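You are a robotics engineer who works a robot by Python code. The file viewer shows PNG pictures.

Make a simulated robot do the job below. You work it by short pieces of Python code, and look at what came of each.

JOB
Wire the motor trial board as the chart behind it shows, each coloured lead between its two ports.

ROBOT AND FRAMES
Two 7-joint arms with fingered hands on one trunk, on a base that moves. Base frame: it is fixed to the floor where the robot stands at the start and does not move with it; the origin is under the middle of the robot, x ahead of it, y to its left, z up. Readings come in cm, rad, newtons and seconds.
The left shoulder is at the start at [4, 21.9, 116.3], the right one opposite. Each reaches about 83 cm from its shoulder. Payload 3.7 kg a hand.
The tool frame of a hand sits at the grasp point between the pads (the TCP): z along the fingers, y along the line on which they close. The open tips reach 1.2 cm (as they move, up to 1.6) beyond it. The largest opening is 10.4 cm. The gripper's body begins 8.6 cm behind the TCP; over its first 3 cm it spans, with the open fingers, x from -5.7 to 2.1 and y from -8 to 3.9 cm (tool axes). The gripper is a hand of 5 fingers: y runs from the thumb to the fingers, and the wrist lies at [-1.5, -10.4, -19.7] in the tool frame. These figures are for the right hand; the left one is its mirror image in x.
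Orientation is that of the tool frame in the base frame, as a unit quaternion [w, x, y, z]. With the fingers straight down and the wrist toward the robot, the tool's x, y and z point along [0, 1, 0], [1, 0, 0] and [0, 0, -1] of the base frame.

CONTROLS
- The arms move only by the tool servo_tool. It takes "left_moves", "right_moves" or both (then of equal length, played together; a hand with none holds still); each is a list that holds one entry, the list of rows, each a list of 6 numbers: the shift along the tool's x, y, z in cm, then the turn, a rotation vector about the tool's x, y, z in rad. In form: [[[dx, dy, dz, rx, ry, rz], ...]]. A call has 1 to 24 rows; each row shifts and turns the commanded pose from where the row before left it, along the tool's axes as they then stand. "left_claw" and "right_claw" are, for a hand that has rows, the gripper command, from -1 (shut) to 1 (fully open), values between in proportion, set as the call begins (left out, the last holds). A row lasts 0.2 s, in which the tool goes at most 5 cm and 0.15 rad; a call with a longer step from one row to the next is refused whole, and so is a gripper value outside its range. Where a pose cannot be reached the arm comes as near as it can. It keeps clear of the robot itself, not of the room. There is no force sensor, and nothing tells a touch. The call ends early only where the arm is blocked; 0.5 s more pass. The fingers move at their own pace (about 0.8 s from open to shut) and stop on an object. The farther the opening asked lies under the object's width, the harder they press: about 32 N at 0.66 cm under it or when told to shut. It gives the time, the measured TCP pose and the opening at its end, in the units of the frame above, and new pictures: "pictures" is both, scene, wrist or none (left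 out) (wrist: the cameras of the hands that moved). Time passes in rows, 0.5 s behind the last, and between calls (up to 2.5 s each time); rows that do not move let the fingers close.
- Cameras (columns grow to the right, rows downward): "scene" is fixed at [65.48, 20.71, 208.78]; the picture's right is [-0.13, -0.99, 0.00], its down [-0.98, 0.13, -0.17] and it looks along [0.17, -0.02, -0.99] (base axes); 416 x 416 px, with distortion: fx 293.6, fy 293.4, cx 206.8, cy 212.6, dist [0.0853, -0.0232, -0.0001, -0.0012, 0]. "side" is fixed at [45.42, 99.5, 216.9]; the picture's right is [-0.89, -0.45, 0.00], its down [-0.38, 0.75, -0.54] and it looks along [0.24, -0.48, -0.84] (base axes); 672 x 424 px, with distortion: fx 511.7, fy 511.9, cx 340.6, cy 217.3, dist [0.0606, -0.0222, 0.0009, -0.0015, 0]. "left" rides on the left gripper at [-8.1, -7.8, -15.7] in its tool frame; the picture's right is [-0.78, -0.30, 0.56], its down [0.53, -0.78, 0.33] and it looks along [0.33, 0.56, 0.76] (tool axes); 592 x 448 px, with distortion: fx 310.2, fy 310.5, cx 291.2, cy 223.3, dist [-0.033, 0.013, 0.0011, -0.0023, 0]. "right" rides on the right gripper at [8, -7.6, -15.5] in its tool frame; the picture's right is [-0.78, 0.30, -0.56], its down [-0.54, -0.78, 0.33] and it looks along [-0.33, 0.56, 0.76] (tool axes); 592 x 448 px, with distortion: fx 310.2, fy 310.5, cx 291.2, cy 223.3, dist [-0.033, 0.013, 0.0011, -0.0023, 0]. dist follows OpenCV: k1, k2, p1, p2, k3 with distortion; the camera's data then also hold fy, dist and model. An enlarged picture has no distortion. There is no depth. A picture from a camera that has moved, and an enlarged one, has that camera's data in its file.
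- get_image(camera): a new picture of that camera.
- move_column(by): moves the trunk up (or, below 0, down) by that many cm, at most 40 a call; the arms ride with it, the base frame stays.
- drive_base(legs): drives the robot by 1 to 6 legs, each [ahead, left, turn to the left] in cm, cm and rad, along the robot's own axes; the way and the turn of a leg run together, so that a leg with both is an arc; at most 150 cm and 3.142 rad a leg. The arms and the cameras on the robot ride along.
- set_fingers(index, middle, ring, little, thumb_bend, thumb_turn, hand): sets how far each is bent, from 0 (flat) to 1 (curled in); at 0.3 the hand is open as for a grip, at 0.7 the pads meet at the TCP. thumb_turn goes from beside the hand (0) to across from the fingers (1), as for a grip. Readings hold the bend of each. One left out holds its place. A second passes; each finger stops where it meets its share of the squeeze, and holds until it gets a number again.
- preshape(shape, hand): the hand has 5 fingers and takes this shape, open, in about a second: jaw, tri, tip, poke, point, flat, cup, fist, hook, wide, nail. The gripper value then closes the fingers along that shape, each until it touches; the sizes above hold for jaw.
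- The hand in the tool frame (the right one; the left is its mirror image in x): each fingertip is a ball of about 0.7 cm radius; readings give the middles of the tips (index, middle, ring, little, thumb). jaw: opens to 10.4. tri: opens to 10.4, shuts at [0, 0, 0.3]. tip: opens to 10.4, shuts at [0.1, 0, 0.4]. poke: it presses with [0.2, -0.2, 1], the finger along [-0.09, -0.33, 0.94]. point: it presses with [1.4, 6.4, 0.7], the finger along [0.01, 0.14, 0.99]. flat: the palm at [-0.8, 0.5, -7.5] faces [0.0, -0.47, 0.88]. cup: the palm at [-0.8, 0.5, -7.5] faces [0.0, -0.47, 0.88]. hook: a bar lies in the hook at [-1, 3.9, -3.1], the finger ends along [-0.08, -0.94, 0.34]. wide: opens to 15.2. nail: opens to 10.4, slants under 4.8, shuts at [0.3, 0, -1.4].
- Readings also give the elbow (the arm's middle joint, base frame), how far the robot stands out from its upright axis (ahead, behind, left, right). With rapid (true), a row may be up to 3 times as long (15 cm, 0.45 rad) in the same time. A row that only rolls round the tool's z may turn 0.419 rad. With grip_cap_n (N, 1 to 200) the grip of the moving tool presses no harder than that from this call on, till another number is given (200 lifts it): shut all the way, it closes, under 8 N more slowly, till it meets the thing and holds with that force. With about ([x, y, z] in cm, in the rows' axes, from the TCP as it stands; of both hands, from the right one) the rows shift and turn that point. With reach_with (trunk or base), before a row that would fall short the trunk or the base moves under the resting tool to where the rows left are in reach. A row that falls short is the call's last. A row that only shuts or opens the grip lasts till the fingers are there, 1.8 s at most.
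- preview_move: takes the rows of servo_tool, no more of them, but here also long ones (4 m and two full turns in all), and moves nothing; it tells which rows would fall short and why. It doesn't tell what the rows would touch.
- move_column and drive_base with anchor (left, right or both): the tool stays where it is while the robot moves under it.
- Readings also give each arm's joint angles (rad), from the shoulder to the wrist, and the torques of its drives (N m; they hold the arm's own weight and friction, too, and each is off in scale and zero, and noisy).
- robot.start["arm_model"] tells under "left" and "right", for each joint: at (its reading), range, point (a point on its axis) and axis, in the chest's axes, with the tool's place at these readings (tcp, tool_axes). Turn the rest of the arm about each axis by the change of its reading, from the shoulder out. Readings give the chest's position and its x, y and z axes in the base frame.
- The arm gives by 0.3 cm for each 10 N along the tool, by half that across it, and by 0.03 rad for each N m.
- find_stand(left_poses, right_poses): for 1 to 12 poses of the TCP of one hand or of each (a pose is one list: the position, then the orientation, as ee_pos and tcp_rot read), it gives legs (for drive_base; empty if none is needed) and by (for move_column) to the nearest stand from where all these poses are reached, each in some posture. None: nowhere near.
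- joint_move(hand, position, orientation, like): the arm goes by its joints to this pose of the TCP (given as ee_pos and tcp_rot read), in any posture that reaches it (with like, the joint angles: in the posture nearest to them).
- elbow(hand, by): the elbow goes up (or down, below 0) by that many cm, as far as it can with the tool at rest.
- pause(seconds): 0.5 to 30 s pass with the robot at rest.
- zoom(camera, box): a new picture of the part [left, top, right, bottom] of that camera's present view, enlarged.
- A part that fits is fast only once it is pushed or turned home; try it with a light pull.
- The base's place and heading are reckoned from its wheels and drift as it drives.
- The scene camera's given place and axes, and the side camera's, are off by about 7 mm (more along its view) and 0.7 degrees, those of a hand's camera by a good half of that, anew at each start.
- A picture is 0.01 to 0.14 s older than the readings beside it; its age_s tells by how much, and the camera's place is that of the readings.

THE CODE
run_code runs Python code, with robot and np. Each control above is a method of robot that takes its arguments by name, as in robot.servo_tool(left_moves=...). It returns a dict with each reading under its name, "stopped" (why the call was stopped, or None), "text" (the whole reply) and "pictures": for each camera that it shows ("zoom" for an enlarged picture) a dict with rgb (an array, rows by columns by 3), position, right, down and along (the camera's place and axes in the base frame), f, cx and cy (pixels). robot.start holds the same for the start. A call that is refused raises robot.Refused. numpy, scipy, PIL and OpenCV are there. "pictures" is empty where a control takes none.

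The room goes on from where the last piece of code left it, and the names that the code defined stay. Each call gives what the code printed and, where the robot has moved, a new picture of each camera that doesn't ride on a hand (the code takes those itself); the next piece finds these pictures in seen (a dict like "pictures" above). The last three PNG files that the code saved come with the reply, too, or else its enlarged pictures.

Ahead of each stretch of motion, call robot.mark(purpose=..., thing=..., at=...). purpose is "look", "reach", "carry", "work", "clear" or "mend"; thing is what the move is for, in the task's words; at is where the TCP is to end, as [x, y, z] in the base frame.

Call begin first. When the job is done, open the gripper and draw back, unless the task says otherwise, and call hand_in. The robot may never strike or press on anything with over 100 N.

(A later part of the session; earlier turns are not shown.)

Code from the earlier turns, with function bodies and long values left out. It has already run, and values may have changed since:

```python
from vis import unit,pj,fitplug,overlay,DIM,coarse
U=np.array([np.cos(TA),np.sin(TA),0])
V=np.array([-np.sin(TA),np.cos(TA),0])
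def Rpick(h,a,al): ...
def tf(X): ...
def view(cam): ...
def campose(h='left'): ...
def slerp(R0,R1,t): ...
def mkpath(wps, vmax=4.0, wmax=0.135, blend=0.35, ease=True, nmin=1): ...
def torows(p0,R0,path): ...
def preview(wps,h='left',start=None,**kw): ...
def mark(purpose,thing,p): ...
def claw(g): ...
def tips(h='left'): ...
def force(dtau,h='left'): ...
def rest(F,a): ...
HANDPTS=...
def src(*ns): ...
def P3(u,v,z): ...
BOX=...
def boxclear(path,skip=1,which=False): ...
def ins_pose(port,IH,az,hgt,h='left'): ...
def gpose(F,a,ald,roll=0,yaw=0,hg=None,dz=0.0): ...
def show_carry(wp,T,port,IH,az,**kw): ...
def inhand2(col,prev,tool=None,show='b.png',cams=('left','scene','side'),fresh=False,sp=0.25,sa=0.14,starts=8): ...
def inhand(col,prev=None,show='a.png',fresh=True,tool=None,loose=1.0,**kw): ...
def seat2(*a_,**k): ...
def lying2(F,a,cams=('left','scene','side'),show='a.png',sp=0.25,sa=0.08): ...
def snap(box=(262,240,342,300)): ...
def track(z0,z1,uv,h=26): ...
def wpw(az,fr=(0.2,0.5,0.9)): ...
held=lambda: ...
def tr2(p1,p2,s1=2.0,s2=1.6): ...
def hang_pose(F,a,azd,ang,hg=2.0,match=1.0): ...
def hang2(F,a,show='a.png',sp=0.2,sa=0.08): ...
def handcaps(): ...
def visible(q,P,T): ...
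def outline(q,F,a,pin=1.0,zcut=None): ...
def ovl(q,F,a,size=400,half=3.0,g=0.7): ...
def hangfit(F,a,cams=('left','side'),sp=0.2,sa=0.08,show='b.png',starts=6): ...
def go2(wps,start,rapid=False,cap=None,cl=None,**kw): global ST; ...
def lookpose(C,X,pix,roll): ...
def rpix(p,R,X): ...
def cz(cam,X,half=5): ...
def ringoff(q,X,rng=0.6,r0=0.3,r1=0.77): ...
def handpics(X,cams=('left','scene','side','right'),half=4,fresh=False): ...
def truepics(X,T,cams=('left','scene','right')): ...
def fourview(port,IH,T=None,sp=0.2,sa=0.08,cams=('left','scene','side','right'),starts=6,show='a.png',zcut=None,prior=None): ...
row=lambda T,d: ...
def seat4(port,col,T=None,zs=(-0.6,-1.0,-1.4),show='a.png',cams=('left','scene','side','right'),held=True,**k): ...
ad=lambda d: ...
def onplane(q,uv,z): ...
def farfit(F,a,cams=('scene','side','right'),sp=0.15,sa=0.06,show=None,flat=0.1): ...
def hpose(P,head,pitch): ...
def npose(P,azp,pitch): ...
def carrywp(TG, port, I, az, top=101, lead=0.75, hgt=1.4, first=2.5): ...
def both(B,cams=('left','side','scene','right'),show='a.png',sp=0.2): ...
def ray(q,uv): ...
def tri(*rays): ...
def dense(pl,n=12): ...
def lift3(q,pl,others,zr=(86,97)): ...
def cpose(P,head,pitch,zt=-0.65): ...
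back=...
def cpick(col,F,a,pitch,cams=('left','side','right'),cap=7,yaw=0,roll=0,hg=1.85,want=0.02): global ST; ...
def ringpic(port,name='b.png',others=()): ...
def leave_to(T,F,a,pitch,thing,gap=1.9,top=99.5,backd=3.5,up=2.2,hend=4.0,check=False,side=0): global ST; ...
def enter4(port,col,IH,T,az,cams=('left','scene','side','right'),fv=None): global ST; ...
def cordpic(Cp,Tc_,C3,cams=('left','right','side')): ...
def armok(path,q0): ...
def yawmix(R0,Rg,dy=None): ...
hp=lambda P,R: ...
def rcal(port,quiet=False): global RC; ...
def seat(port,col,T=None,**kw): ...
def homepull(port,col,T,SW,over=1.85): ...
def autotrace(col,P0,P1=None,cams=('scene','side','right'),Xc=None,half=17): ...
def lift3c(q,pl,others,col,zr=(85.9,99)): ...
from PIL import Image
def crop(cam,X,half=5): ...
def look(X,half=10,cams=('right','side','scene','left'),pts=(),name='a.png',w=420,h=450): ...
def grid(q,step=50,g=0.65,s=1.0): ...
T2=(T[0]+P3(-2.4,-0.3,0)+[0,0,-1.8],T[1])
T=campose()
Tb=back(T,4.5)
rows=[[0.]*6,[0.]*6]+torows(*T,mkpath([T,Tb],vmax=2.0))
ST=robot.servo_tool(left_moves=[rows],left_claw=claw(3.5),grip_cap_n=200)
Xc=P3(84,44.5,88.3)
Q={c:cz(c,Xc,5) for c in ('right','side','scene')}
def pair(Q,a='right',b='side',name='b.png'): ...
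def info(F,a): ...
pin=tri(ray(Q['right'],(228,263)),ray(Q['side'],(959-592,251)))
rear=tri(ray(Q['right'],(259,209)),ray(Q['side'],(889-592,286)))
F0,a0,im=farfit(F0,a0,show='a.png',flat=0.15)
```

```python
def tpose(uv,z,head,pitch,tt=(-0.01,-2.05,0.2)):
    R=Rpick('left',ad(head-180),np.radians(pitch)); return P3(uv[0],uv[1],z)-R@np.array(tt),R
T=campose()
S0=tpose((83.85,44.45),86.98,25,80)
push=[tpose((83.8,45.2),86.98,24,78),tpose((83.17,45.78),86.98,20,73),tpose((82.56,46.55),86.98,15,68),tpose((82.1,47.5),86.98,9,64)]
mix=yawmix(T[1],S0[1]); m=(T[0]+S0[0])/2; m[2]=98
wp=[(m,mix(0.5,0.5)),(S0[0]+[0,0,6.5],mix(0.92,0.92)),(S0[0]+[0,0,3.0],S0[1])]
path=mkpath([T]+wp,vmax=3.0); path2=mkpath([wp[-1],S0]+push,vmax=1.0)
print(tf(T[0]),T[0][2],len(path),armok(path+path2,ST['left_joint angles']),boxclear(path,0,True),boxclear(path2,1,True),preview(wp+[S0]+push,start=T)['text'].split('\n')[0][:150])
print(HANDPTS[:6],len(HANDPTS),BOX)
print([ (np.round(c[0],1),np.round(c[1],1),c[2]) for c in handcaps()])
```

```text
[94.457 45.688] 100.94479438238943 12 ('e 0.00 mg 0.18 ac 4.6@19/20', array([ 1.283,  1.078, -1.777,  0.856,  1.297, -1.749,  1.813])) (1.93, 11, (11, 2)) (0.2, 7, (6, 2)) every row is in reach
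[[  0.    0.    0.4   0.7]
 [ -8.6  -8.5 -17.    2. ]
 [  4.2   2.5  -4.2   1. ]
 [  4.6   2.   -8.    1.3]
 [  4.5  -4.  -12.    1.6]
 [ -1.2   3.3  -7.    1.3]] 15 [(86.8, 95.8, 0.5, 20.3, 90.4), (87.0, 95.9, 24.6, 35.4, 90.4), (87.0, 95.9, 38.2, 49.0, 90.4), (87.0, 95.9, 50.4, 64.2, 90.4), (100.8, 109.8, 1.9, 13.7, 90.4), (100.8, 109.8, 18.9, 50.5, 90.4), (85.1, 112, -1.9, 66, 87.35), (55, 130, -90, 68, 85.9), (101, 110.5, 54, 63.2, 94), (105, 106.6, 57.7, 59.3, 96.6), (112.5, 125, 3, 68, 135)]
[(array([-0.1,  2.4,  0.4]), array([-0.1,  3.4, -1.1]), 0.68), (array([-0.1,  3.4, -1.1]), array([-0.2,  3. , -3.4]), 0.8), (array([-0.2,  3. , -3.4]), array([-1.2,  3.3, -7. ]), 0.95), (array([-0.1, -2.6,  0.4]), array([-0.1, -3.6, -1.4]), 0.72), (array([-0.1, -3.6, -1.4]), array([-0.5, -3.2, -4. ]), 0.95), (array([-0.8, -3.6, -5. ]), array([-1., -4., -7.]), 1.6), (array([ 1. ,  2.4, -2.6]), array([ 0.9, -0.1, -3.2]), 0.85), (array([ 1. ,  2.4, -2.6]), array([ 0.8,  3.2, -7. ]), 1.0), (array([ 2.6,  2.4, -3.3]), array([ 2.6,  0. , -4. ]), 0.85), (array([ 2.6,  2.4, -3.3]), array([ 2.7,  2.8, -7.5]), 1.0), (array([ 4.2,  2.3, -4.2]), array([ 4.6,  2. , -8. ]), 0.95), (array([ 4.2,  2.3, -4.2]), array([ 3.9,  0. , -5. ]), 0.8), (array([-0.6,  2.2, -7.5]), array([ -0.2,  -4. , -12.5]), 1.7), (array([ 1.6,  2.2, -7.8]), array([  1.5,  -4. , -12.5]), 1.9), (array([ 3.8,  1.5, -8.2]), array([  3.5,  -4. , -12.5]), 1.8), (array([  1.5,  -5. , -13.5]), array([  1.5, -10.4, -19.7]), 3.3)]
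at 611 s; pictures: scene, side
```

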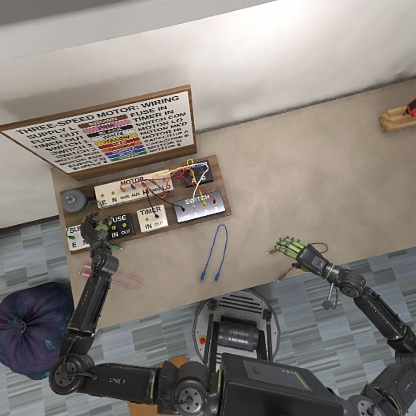

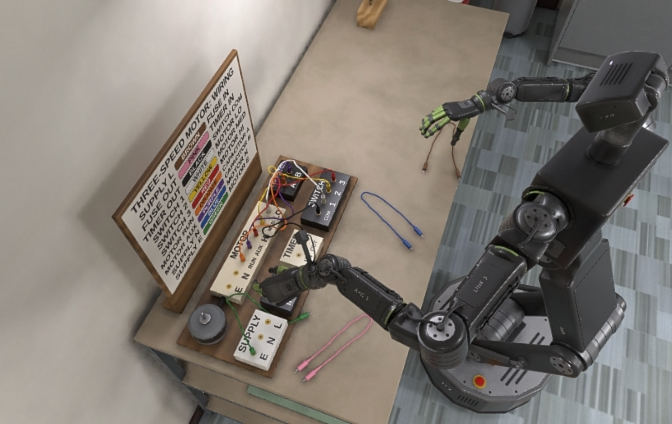

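```python
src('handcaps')
def capsfor(gap):
    cs=[(np.array(a_,float),np.array(b_,float),r_) for a_,b_,r_ in handcaps()]; d=(tips()[0][1]-tips()[1][1])/2-(gap/2+0.75)
    for i,s in ((0,-1),(3,1)):
        cs[i][0][1]+=s*d; cs[i][1][1]+=s*d*0.8; cs[i+1][0][1]+=s*d*0.8; cs[i+1][1][1]+=s*d*0.4
    return np.array([np.r_[a_+(b_-a_)*t,r_,i] for i,(a_,b_,r_) in enumerate(cs) for t in np.linspace(0,1,5)])
def capclear(Tp,gap=2.2,table=False):
    H_=capsfor(gap); B=np.array(BOX); 
    if not table: B=B[[i for i in range(len(B)) if i!=7]]
    X=Tp[0]+H_[:,:3]@Tp[1].T; uv=np.c_[X@U,X@V,X[:,2]]
    d=np.stack([np.maximum(np.maximum(B[:,0]-uv[:,:1],uv[:,:1]-B[:,1]),0),np.maximum(np.maximum(B[:,2]-uv[:,1:2],uv[:,1:2]-B[:,3]),0),np.maximum(uv[:,2:]-B[:,4],0)],-1)
    d=np.linalg.norm(d,axis=-1)-H_[:,3:4]; i,j=np.unravel_index(d.argmin(),d.shape); return round(float(d.min()),2),int(H_[i,4]),int(j)
for P_ in [S0]+push: print(capclear(P_,2.4))
for az_ in (-160,-175,170):
  for uF in (81.6,80.6):
    a_=unit(ad(az_)+[0,0,-np.tan(np.radians(14))]); F_=P3(uF,48.5,86.45)
    print(az_,uF,[(pt,capclear(gpose(F_,a_,pt,hg=1.85),1.9)) for pt in (62,68,74,80)])
```

```text
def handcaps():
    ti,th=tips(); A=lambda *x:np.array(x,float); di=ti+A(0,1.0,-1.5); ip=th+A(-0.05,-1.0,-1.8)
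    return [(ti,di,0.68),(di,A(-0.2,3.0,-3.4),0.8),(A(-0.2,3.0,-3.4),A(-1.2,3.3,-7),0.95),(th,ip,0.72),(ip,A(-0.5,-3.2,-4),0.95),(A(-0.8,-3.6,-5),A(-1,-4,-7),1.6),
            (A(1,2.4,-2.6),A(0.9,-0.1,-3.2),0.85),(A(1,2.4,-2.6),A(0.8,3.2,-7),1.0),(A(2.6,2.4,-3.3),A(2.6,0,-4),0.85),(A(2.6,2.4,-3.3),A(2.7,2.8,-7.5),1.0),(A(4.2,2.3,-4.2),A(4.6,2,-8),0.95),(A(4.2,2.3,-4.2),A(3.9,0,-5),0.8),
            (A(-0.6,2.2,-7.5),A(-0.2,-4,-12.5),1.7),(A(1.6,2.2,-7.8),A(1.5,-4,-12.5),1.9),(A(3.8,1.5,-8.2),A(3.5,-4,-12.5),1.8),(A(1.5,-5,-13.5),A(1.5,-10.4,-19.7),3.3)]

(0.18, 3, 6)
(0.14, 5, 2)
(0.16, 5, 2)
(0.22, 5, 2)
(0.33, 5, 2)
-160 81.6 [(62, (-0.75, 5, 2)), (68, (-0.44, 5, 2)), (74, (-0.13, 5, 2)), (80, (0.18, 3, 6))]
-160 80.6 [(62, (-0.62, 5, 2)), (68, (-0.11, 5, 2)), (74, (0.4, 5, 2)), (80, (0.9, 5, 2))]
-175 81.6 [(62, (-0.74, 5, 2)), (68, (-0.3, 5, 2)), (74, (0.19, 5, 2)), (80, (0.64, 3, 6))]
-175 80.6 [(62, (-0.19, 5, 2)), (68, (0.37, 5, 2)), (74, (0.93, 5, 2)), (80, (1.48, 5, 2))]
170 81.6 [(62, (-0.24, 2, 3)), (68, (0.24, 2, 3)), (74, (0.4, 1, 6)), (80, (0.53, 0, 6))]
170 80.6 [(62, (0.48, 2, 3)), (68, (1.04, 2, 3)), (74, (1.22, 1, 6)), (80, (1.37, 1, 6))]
at 611 s; pictures: none, as the robot has not moved
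```

```python
def idealIH(ald):
    a_=ad(180); p,R=gpose(np.zeros(3),a_,ald,hg=1.85); return (R.T@(-p),R.T@a_)
for ald in (48,54,58,62,66):
    I=idealIH(ald); print(ald,[(az_,capclear(ins_pose('ME',I,az_,-1.42),1.1),boxclear([ins_pose('ME',I,az_,-1.42)],1,True)[0]) for az_ in (-20,-10,0,10)])
for az_ in (180,175,170,165,160):
    a_=unit(ad(az_)+[0,0,-np.tan(np.radians(14))]); F_=P3(85.4,49.2,86.45)+3.9*ad(az_)
    print(az_,tf(F_).round(1),[(pt,capclear(gpose(F_,a_,pt,hg=1.85),1.9)) for pt in (62,66,70,74)])
```

```text
48 [(-20, (1.19, 9, 7), 1.27), (-10, (1.21, 3, 5), 1.21), (0, (1.21, 3, 5), 1.4), (10, (1.21, 3, 5), 1.43)]
54 [(-20, (0.76, 10, 5), 0.82), (-10, (0.73, 10, 5), 0.69), (0, (0.93, 9, 5), 0.93), (10, (0.97, 9, 5), 0.97)]
58 [(-20, (0.46, 10, 5), 0.55), (-10, (0.41, 10, 5), 0.37), (0, (0.62, 9, 5), 0.62), (10, (0.66, 9, 5), 0.66)]
62 [(-20, (0.23, 11, 5), 0.34), (-10, (0.14, 10, 5), 0.11), (0, (0.31, 9, 5), 0.31), (10, (0.35, 9, 5), 0.35)]
66 [(-20, (0.01, 11, 5), 0.23), (-10, (-0.03, 10, 5), -0.16), (0, (-0.0, 9, 5), -0.16), (10, (0.01, 10, 2), -0.22)]
180 [81.5 49.2] [(62, (-0.6, 5, 2)), (66, (-0.25, 5, 2)), (70, (0.1, 5, 2)), (74, (0.46, 5, 2))]
175 [81.5 49.5] [(62, (-0.41, 5, 2)), (66, (-0.04, 5, 2)), (70, (0.33, 5, 2)), (74, (0.63, 1, 6))]
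170 [81.6 49.9] [(62, (-0.21, 2, 3)), (66, (0.12, 2, 3)), (70, (0.35, 1, 6)), (74, (0.43, 1, 6))]
165 [81.6 50.2] [(62, (-0.4, 2, 3)), (66, (-0.09, 2, 3)), (70, (0.18, 0, 6)), (74, (0.25, 0, 6))]
160 [81.7 50.5] [(62, (-0.53, 2, 3)), (66, (-0.26, 2, 3)), (70, (-0.01, 0, 6)), (74, (0.05, 0, 6))]
at 611 s; pictures: none, as the robot has not moved
```

```python
T=campose()
S0=tpose((83.8,44.45),86.98,25,84)
mix=yawmix(T[1],S0[1]); m=(T[0]+S0[0])/2; m[2]=98
wp=[(m,mix(0.5,0.5)),(S0[0]+[0,0,6.5],mix(0.92,0.92)),(S0[0]+[0,0,2.8],S0[1])]
mark('reach','second green plug',S0[0])
go2(wp,T,cl=claw(2.4),vmax=3.0)
for c in ('scene','side','right'): view(c)
(F0,a0),=both([(F0,a0)],cams=('left','side','scene','right')); info(F0,a0)
```

```text
go2 12 rows; off [-0.01  0.06 -0.23] gap 2.21 clock 613.4 q [ 1.56  1.21 -2.02  1.22  1.38 -1.69  2.44] (array([0.04, 1.76, 0.42]), array([ 0.02, -2.02,  0.28]))
[54.6 13.3  0.  56.4] [ 0.13 -0.15 -0.02] [-0.13  0.12  0.07] az -125.1 tilt -13.1 rest 0.01
F [83.   46.18] 86.49 az -125.1 tilt -13.1 rest 0.01 pinch above table 1.01
at 613 s; pictures: scene, side, a.png
```

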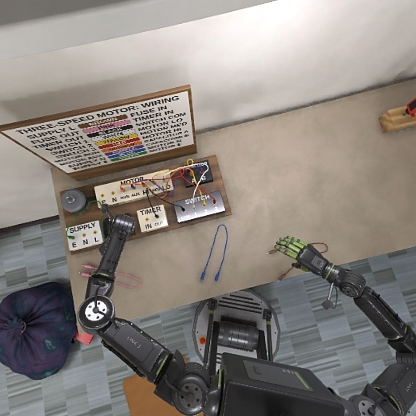

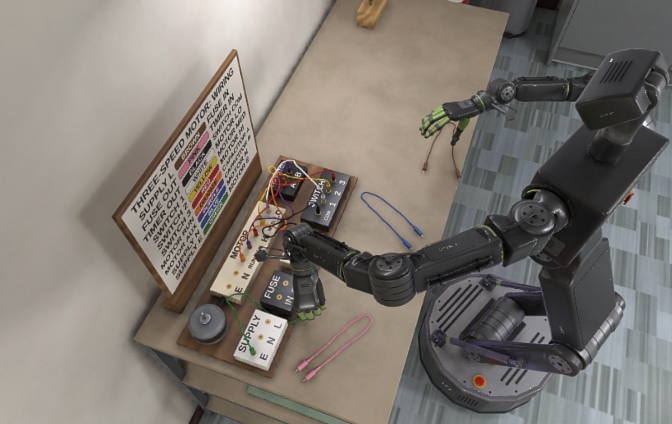

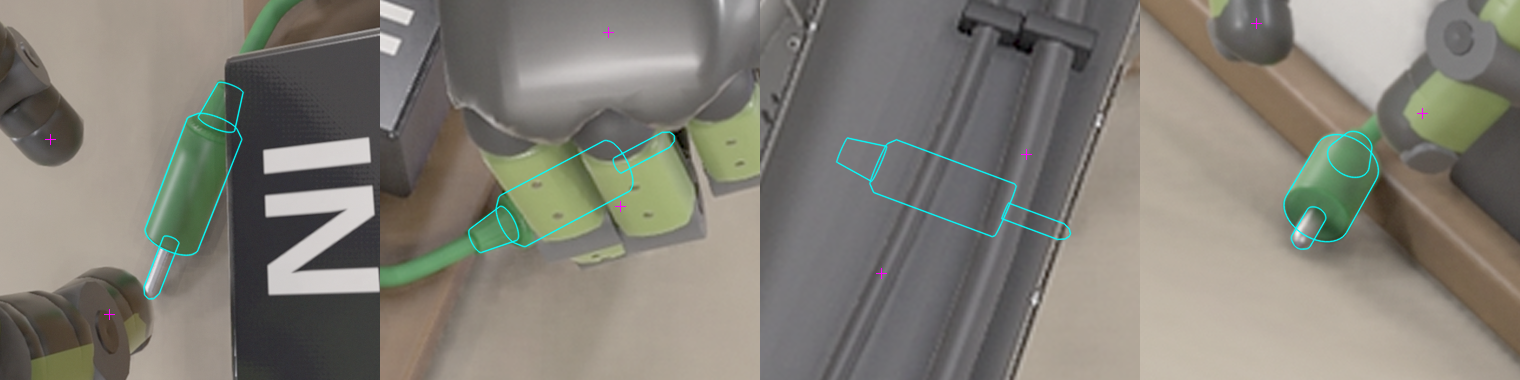

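```python
tt=tuple(tips()[1]); T=campose()
S0=tpose((83.7,44.55),87.0,25,84,tt)
push=[tpose((83.66,45.3),86.97,24,83,tt),tpose((83.07,45.9),86.95,19,80,tt),tpose((82.46,46.67),86.95,13,77,tt),tpose((82.0,47.6),86.95,5,74,tt),tpose((81.8,48.5),86.95,-3,72,tt)]
print([capclear(P_,2.3) for P_ in [S0]+push])
mark('work','second green plug: swing it clear of the strip',push[-1][0])
tq=np.array(ST['left_joint torques'])
go2([(S0[0]+[0,0,1.0],S0[1]),S0]+push,T,vmax=0.9,blend=0.2)
for c in ('scene','side','right','left'): view(c)
T=campose(); print(tf(T[0]+T[1]@tips()[1]),(T[0]+T[1]@tips()[1])[2])
look(P3(83,49,87),4.5,cams=('left','right','side'),w=500);
```

```text
[(0.49, 3, 6), (0.5, 3, 6), (0.8, 5, 2), (1.11, 5, 2), (1.38, 5, 2), (1.56, 5, 2)]
go2 9 rows; off [-0.    0.04  0.01] gap 2.37 clock 615.6 q [ 1.53  1.23 -2.11  1.2   1.26 -1.53  1.92] (array([-0.01,  1.89,  0.44]), array([ 0.02, -2.02,  0.28]))
[81.897 48.429] 86.90940112202203
at 616 s; pictures: scene, side, a.png
```

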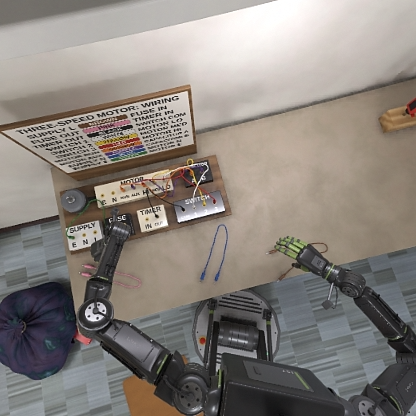

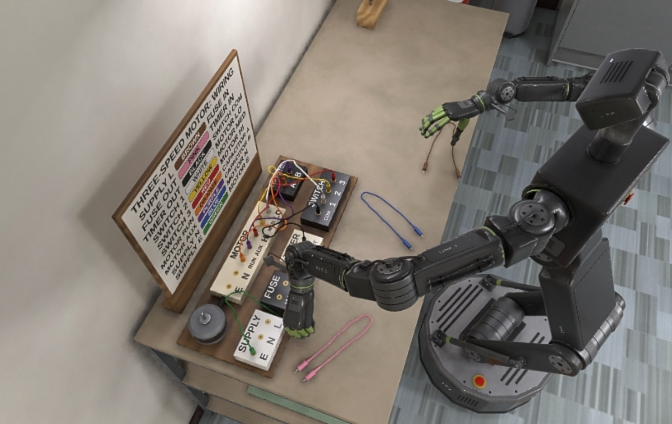

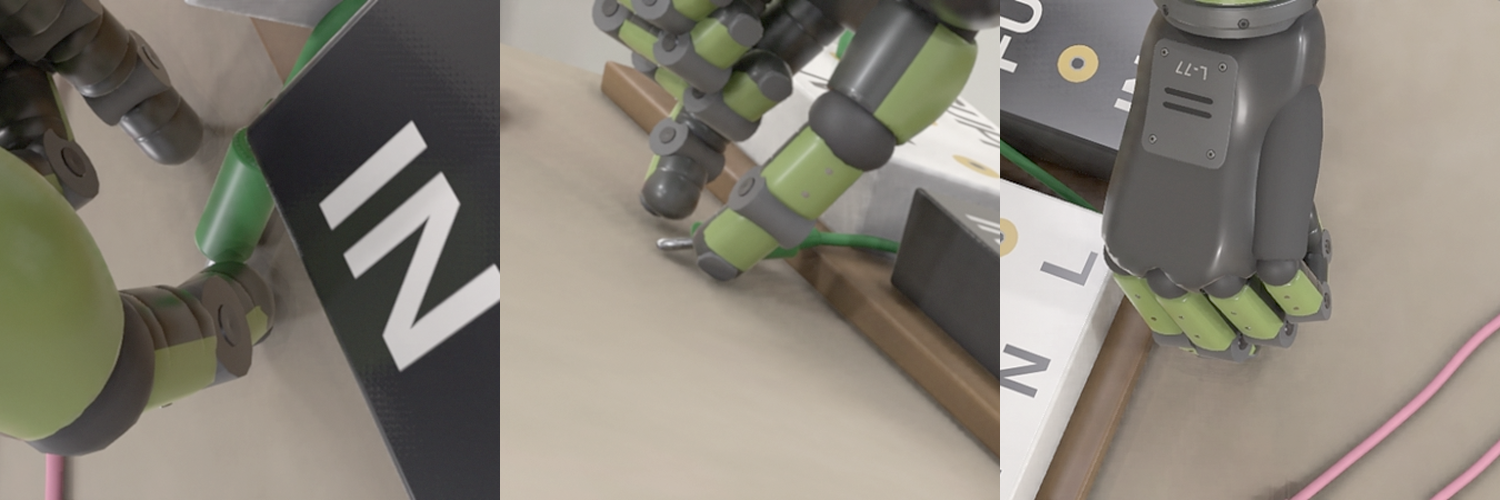

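```python
Xc=P3(83,50,86.8); Q={c:cz(c,Xc,4) for c in ('left','right')}
print(pair(Q,'left','right'))
best=None
for az_,v_ in ((-160,49.5),(-175,49.6),(-150,49.3)):
    a_=unit(ad(az_)+[0,0,-np.tan(np.radians(12))]); F_=P3(81.9,v_,86.48)
    (F1,a1),=both([(F_,a_)],cams=('left','right'),sp=0.3); info(F1,a1)
```

```text
592
[36.6 19.1] [ 0.04 -0.03  0.02] [0.01 0.24 0.  ] az -166.6 tilt -11.8 rest 0.00
F [81.94 49.74] 86.48 az -166.6 tilt -11.8 rest 0.00 pinch above table 0.96
[40.1 22.2] [ 0.03 -0.04 -0.02] [ 0.03  0.19 -0.01] az -171.9 tilt -16.0 rest -0.00
F [81.96 49.78] 86.47 az -171.9 tilt -16.0 rest -0.00 pinch above table 1.08
[27.3 12.8] [0.03 0.01 0.03] [-0.02  0.27  0.11] az -157.7 tilt -5.6 rest 0.11
F [81.91 49.57] 86.59 az -157.7 tilt -5.6 rest 0.11 pinch above table 0.87
at 616 s; pictures: b.png, a.png
```

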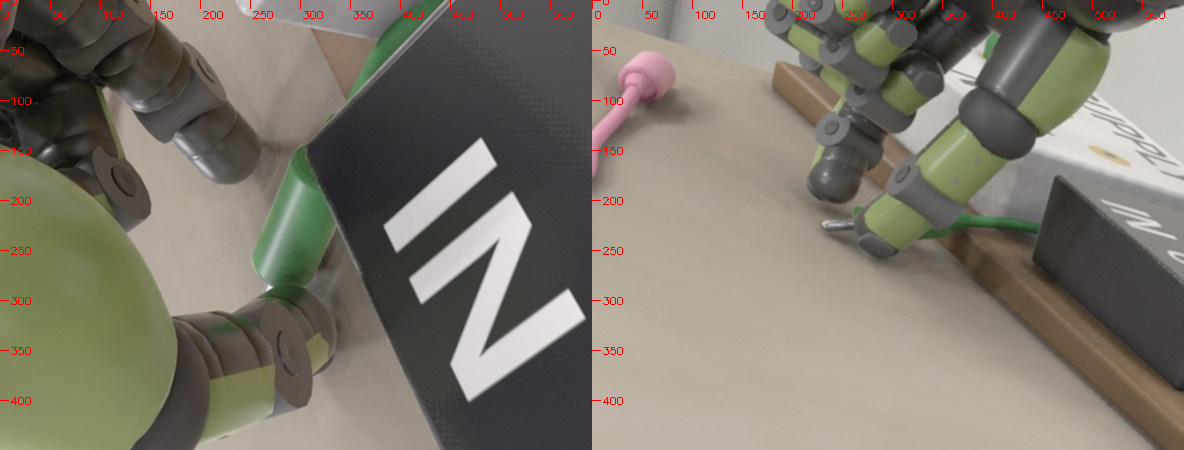

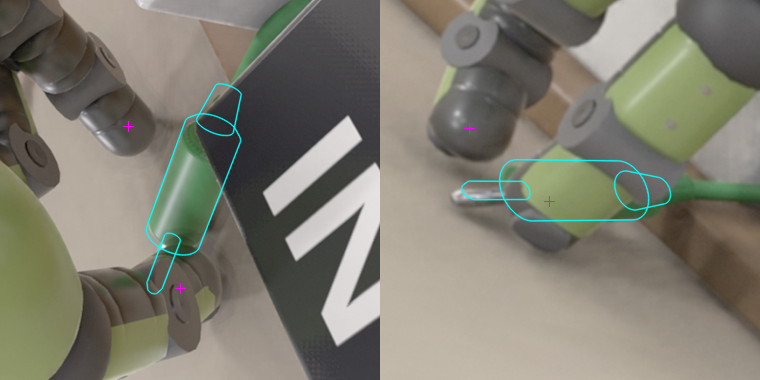

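```python
a_=unit(ad(-173)+[0,0,-np.tan(np.radians(16))]); F_=P3(81.96,49.8,86.47)
(F0,a0),=both([(F_,a_)],cams=('left','right'),sp=0.2); info(F0,a0)
for hg in (1.6,1.85):
  for yw in (0,-6):
    print(hg,yw,[(pt,capclear(gpose(F0,a0,pt,0,yw,hg),2.3),capclear(gpose(F0,a0,pt,0,yw,hg),1.1)) for pt in (70,73,76)])
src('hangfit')
```

```text
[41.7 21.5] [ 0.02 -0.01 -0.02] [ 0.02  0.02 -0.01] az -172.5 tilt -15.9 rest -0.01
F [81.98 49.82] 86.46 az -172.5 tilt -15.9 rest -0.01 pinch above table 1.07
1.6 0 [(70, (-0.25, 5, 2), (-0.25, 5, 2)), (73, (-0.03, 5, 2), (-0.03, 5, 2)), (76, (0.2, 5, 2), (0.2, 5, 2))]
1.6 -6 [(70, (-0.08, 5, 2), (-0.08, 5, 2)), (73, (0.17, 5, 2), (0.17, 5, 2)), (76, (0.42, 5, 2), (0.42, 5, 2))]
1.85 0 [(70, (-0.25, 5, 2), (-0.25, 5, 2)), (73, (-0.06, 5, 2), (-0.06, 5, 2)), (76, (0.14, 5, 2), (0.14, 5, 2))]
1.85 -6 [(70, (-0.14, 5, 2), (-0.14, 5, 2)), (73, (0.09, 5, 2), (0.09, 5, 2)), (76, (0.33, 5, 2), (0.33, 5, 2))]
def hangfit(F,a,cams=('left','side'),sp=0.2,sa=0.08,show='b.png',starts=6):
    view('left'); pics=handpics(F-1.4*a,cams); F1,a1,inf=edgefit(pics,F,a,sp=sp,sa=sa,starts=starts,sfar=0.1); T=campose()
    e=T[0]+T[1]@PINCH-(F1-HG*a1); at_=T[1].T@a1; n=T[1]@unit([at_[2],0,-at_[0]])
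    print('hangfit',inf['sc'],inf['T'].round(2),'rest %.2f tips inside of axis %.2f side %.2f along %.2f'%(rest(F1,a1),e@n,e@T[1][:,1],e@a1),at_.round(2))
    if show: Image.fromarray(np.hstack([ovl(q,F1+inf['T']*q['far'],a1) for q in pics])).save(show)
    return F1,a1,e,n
at 616 s; pictures: a.png
```

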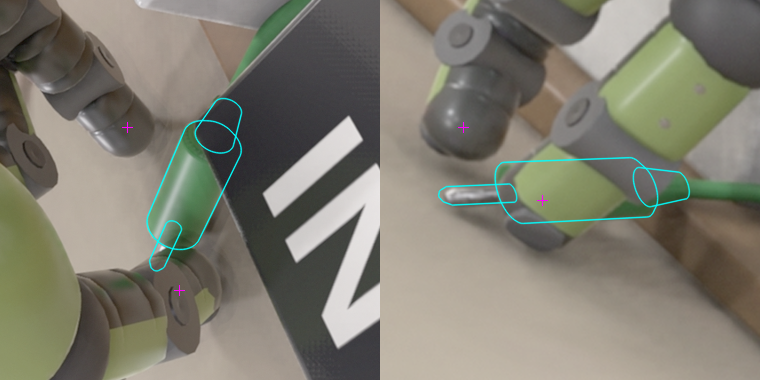

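```python
pg,R=gpose(F0,a0,74,0,-5,1.78); T=campose(); print((pg-T[0]).round(2))
mark('reach','second green plug',pg); tq=np.array(ST['left_joint torques'])
go2([(T[0]*0.6+pg*0.4-0.25*V,slerp(T[1],R,0.5)),(pg,R)],T,vmax=0.8); print(force(np.array(ST['left_joint torques'])-tq))
view('right'); F0,a0,e,n=hangfit(F0,a0,cams=('left','right'),sp=0.2,sa=0.05); info(F0,a0)
look(P3(85,48,89.5),5,cams=('left','right'),w=600);
```

```text
[ 1.66 -0.19  0.12]
go2 4 rows; off [0.02 0.03 0.1 ] gap 2.44 clock 617.1 q [ 1.5   1.17 -2.08  1.09  1.31 -1.54  1.96] (array([-0.01,  1.89,  0.44]), array([ 0.02, -2.02,  0.28]))
[-0.2 -0.9  1.6]
hangfit [22.9 39. ] [ 0.05 -0.01 -0.  ] rest -0.03 tips inside of axis -0.05 side 0.22 along 0.09 [ 0.84 -0.11  0.53]
F [81.99 49.42] 86.44 az -170.7 tilt -16.3 rest -0.03 pinch above table 1.06
at 617 s; pictures: scene, side, b.png, a.png
```

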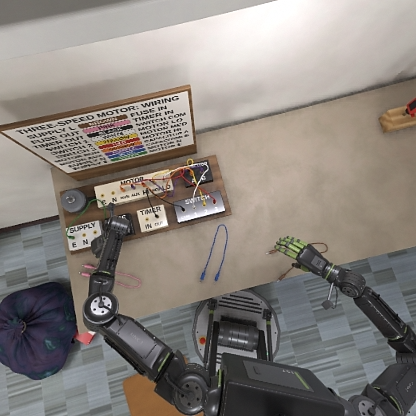

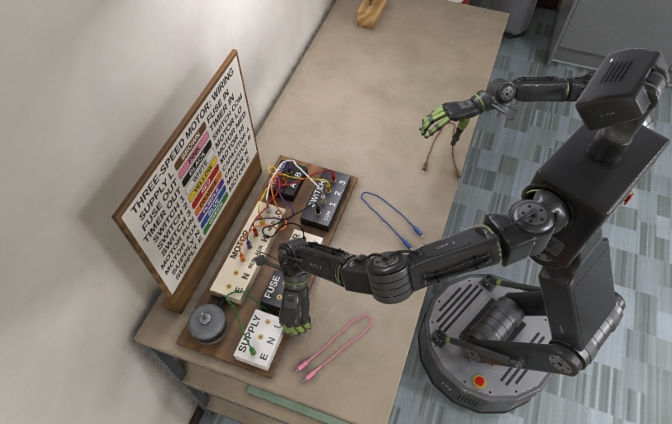

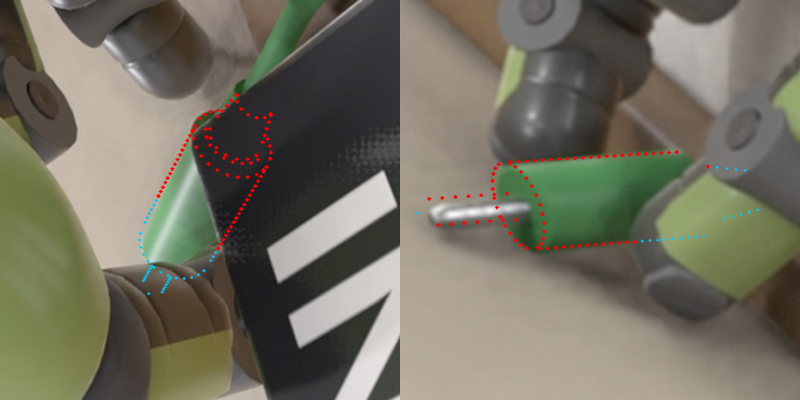

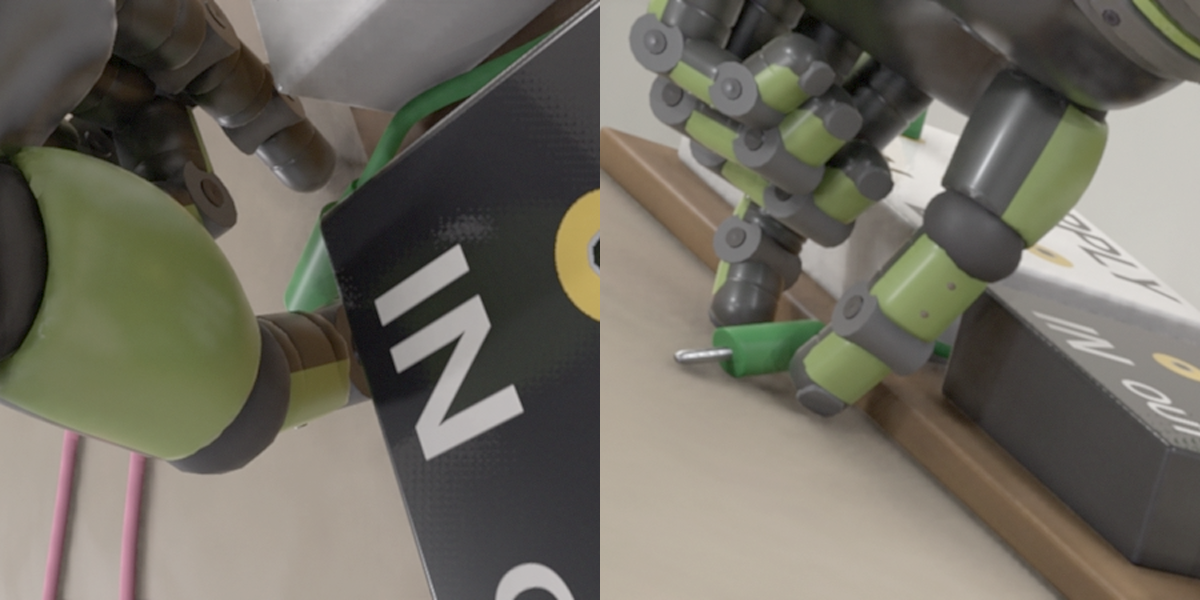

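```python
T=campose(); d=-0.13*T[1][:,1]+0.03*n
ST=robot.servo_tool(left_moves=[[row(T,d),[0.]*6,[0.]*6]],left_claw=-1,grip_cap_n=7); print('shut',ST['left_finger_gap'],tips())
view('left'); view('right'); TG=campose(); IH=inhand2('green',(TG[1].T@(F0-TG[0]),TG[1].T@a0),cams=('left','right'),show='a.png',sp=0.2,sa=0.08); TG=campose()
for az in (-12,-5,3):
    wp=carrywp(TG,'ME',IH,az,top=98,hgt=1.0); show_carry(wp,TG,'ME',IH,az,vmax=3,wmax=0.12); print(capclear(ins_pose('ME',IH,az,-1.42),1.1),boxclear([ins_pose('ME',IH,az,-1.42)],1,True))
print([(tf(p).round(1),round(p[2],1)) for p,R in wp])
```

```text
shut 0.89 (array([-0.09,  1.04,  0.34]), array([ 0.02, -1.16,  0.29]))
inhand2 al 56.5 yaw -7.1 h 1.71 off -0.02 y -0.08 tip [ 2.54 -0.53  2.04] [-0.03  0.06  0.11] [18.3 38.6] [-62.3, -62.1, -62.0, -61.9]
-12 15 e 0.00 [ 0.98  1.21 -1.44  1.14  0.09 -0.84  2.96] mg 0.04 ac 4.0 (1.9, 11, (2, 8)) {'yellow': 17.8, 'red': 13.9, 'purple': 10.2, 'orange': 5.9} every row is in reach
(0.62, 10, 5) (0.65, 0, (2, 5))
-5 14 e 0.00 [ 1.02  1.16 -1.45  1.12  0.14 -0.98  2.96] mg 0.04 ac 3.4 (2.67, 10, (14, 8)) {'yellow': 17.2, 'red': 13.1, 'purple': 9.6, 'orange': 5.6} every row is in reach
(0.8, 10, 5) (0.76, 0, (2, 5))
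3 14 e 0.00 [ 1.05  1.08 -1.45  1.06  0.18 -1.12  2.96] mg 0.04 ac 2.7 (2.92, 10, (2, 5)) {'yellow': 15.2, 'red': 12.3, 'purple': 8.7, 'orange': 5.2} every row is in reach
(0.87, 3, 5) (0.91, 0, (14, 5))
[(array([83.6, 49.8]), np.float64(89.7)), (array([89. , 49.3]), np.float64(95.0)), (array([96.4, 48.4]), np.float64(98.0)), (array([103.3,  47.7]), np.float64(99.3)), (array([105. ,  47.5]), np.float64(96.3)), (array([105. ,  47.5]), np.float64(94.8))]
at 618 s; pictures: scene, side, a.png
```

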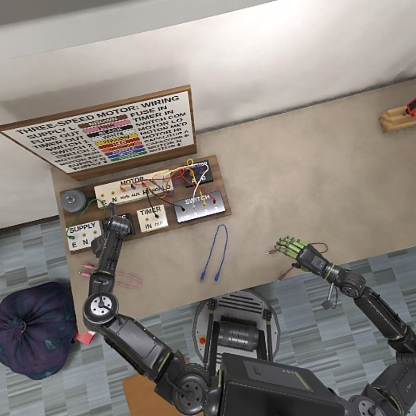

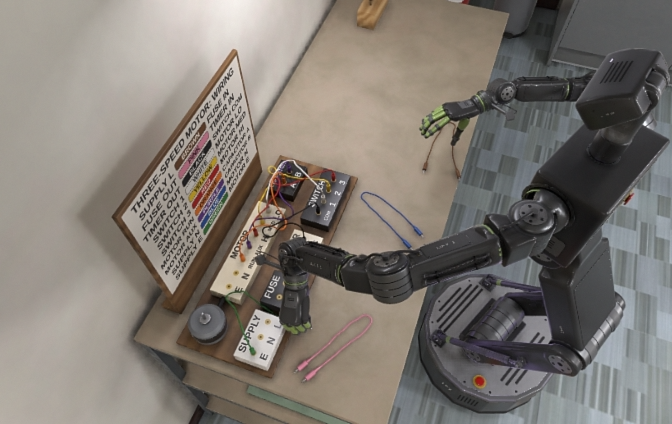

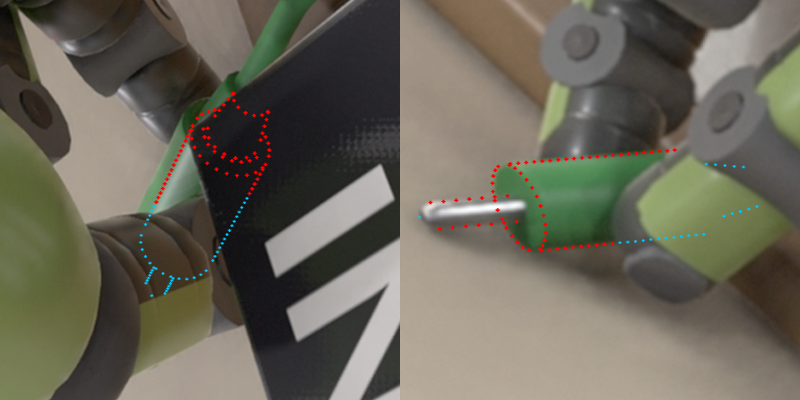

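```python
az=-9
wp=carrywp(TG,'ME',IH,az,top=99,hgt=1.0,first=3.5); show_carry(wp,TG,'ME',IH,az,vmax=3,wmax=0.12)
mark('carry','green lead to MOTOR E',wp[-1][0]); go2(wp,TG,vmax=3,wmax=0.12); print(held())
for c in ('scene','side','right','left'): view(c)
look(P3(100,50,94),12,name='c.png')
rcal('MN')
T,IH2,pics=fourview('ME',IH,sp=.25,sa=.1,starts=10)
```

```text
-9 15 e 0.00 [ 1.    1.19 -1.45  1.14  0.11 -0.9   2.96] mg 0.04 ac 3.7 (2.25, 11, (2, 8)) {'yellow': 17.6, 'red': 13.6, 'purple': 10.0, 'orange': 5.8} every row is in reach
go2 15 rows; off [-0.11  0.12  0.28] gap 0.72 clock 622.0 q [ 1.14  1.21 -1.64  1.16  0.14 -0.9   3.01] (array([-0.21,  1.17,  0.41]), array([-0.02, -1.08,  0.34]))
True
rcal [('ME', [-0.06, 0.01], 0.4), ('MN', [-0.03, 0.03], 0.5)] [-0.03 -0.04 -0.2 ]
locate ['SN', 'MN'] corr [-0.11 -0.05  0.03] sd [0.02 0.02 0.03] res 0.2
[33.8 39.3 39.7 31.8] [ 0.02 -0.   -0.  ] tip u -0.04 v 0.43 z 1.26 lean u 0.4 v 3.1 [ 1.4  -0.06  1.27] [ 0.83 -0.07  0.55]
at 622 s; pictures: scene, side, c.png, a.png
```

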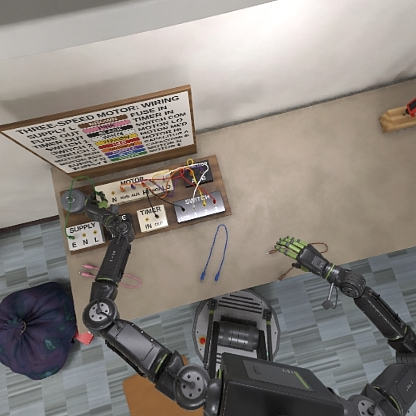

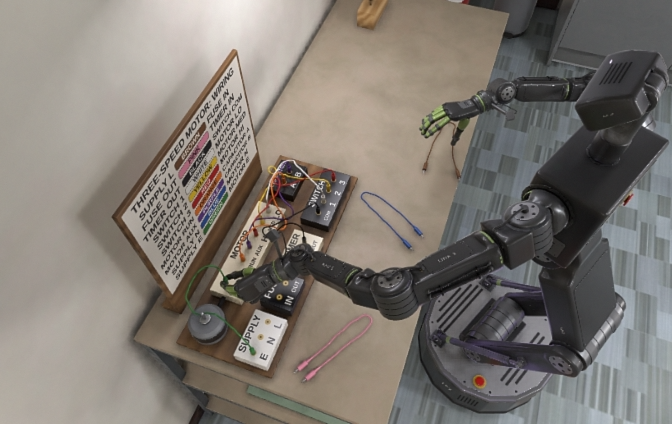

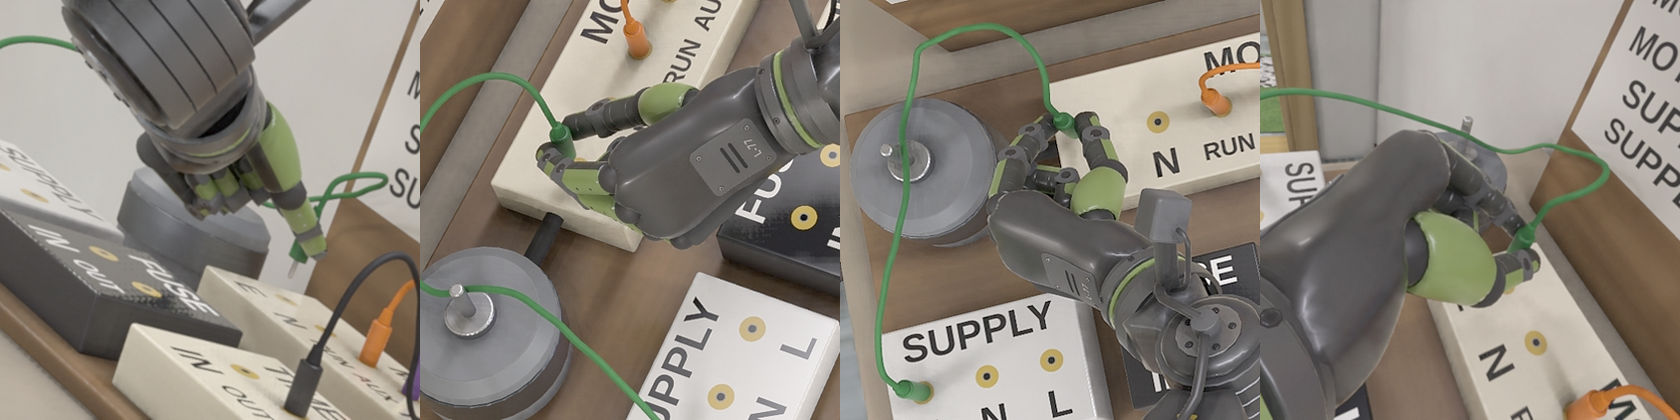

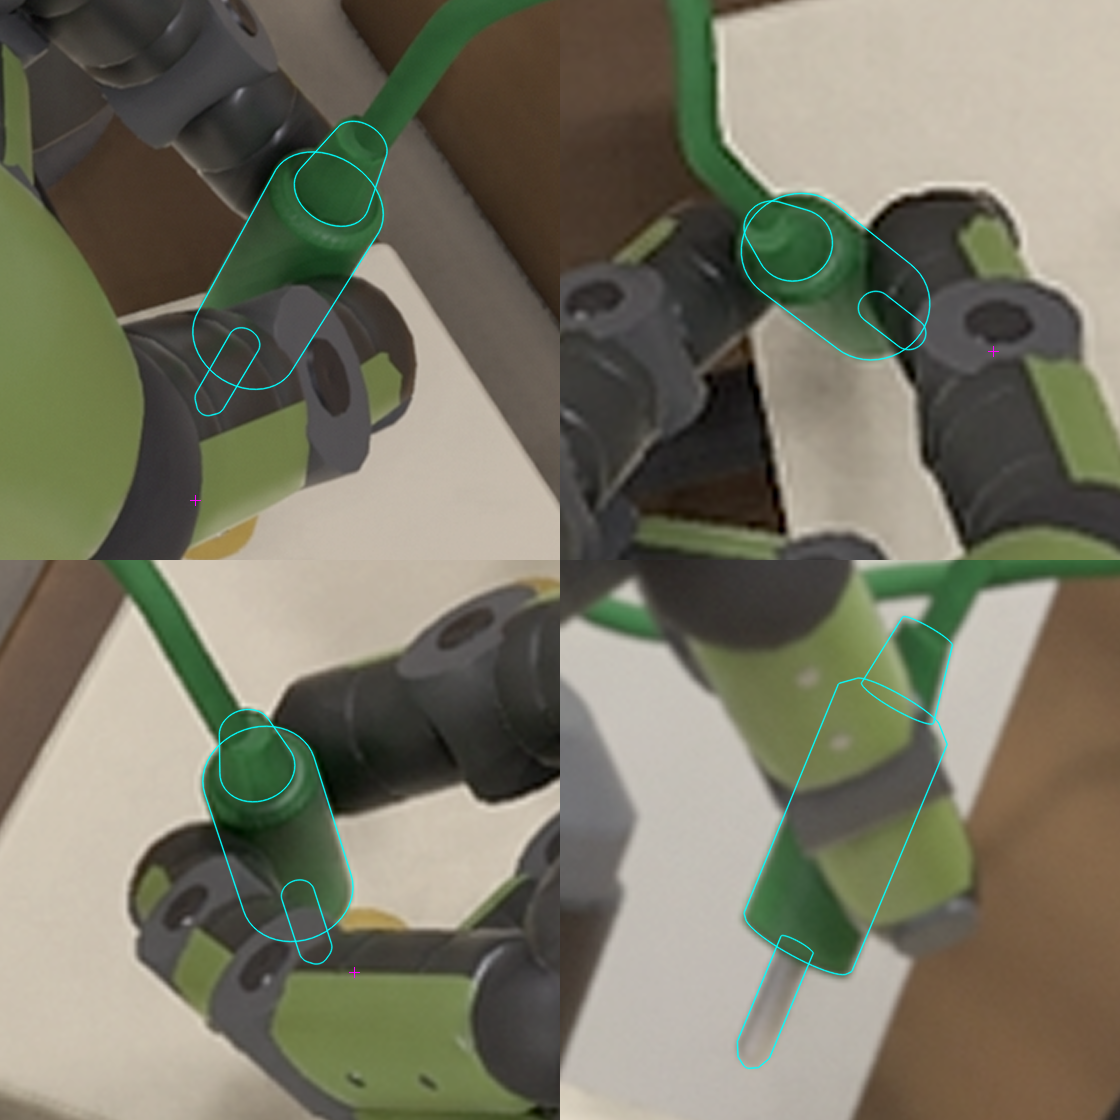

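```python
T,SW=enter4('ME','green',IH2,T,az)
```

```text
go2 3 rows; off [0.12 0.06 0.03] gap 0.73 clock 623.1 q [ 1.06  1.19 -1.55  1.14  0.12 -0.9   3.01] (array([-0.12,  1.09,  0.42]), array([-0.22, -1.07,  0.33]))
locate ['SN', 'MN'] corr [0.   0.03 0.09] sd [0.02 0.02 0.03] res 0.3
[38.1 35.2 41.7 32.2] [0.02 0.01 0.01] tip u 0.07 v -0.05 z 0.23 lean u 0.4 v 0.2 [ 1.32 -0.08  1.33] [ 0.83 -0.12  0.55]
(array([-0.12,  1.09,  0.42]), array([-0.22, -1.07,  0.33])) [-7.  -2.8  7.1]
locate ['SN', 'MN'] corr [ 0.05 -0.03  0.01] sd [0.02 0.02 0.03] res 0.1
[38.4 38.8 35.8 30.6] [-0.   -0.01 -0.  ] tip u 0.04 v 0.04 z -0.45 lean u 0.6 v -0.2 [ 1.27 -0.09  1.33] [ 0.82 -0.13  0.55]
locate ['SN', 'MN'] corr [-0.1  -0.06 -0.02] sd [0.02 0.02 0.03] res 0.2
seat4 ME green gap 0.68 lean u -0.1 v 0.5 [38.6 38.4 36.8 24. ] [ 0.03  0.01 -0.01]
force [-5.7 -2.7  8.3] pinch rel plug: fw -0.09 side -0.12 up -0.21 (array([-0.12,  1.09,  0.42]), array([-0.22, -1.07,  0.33]))
at 625 s; pictures: scene, side, b.png, a.png, c.png
```

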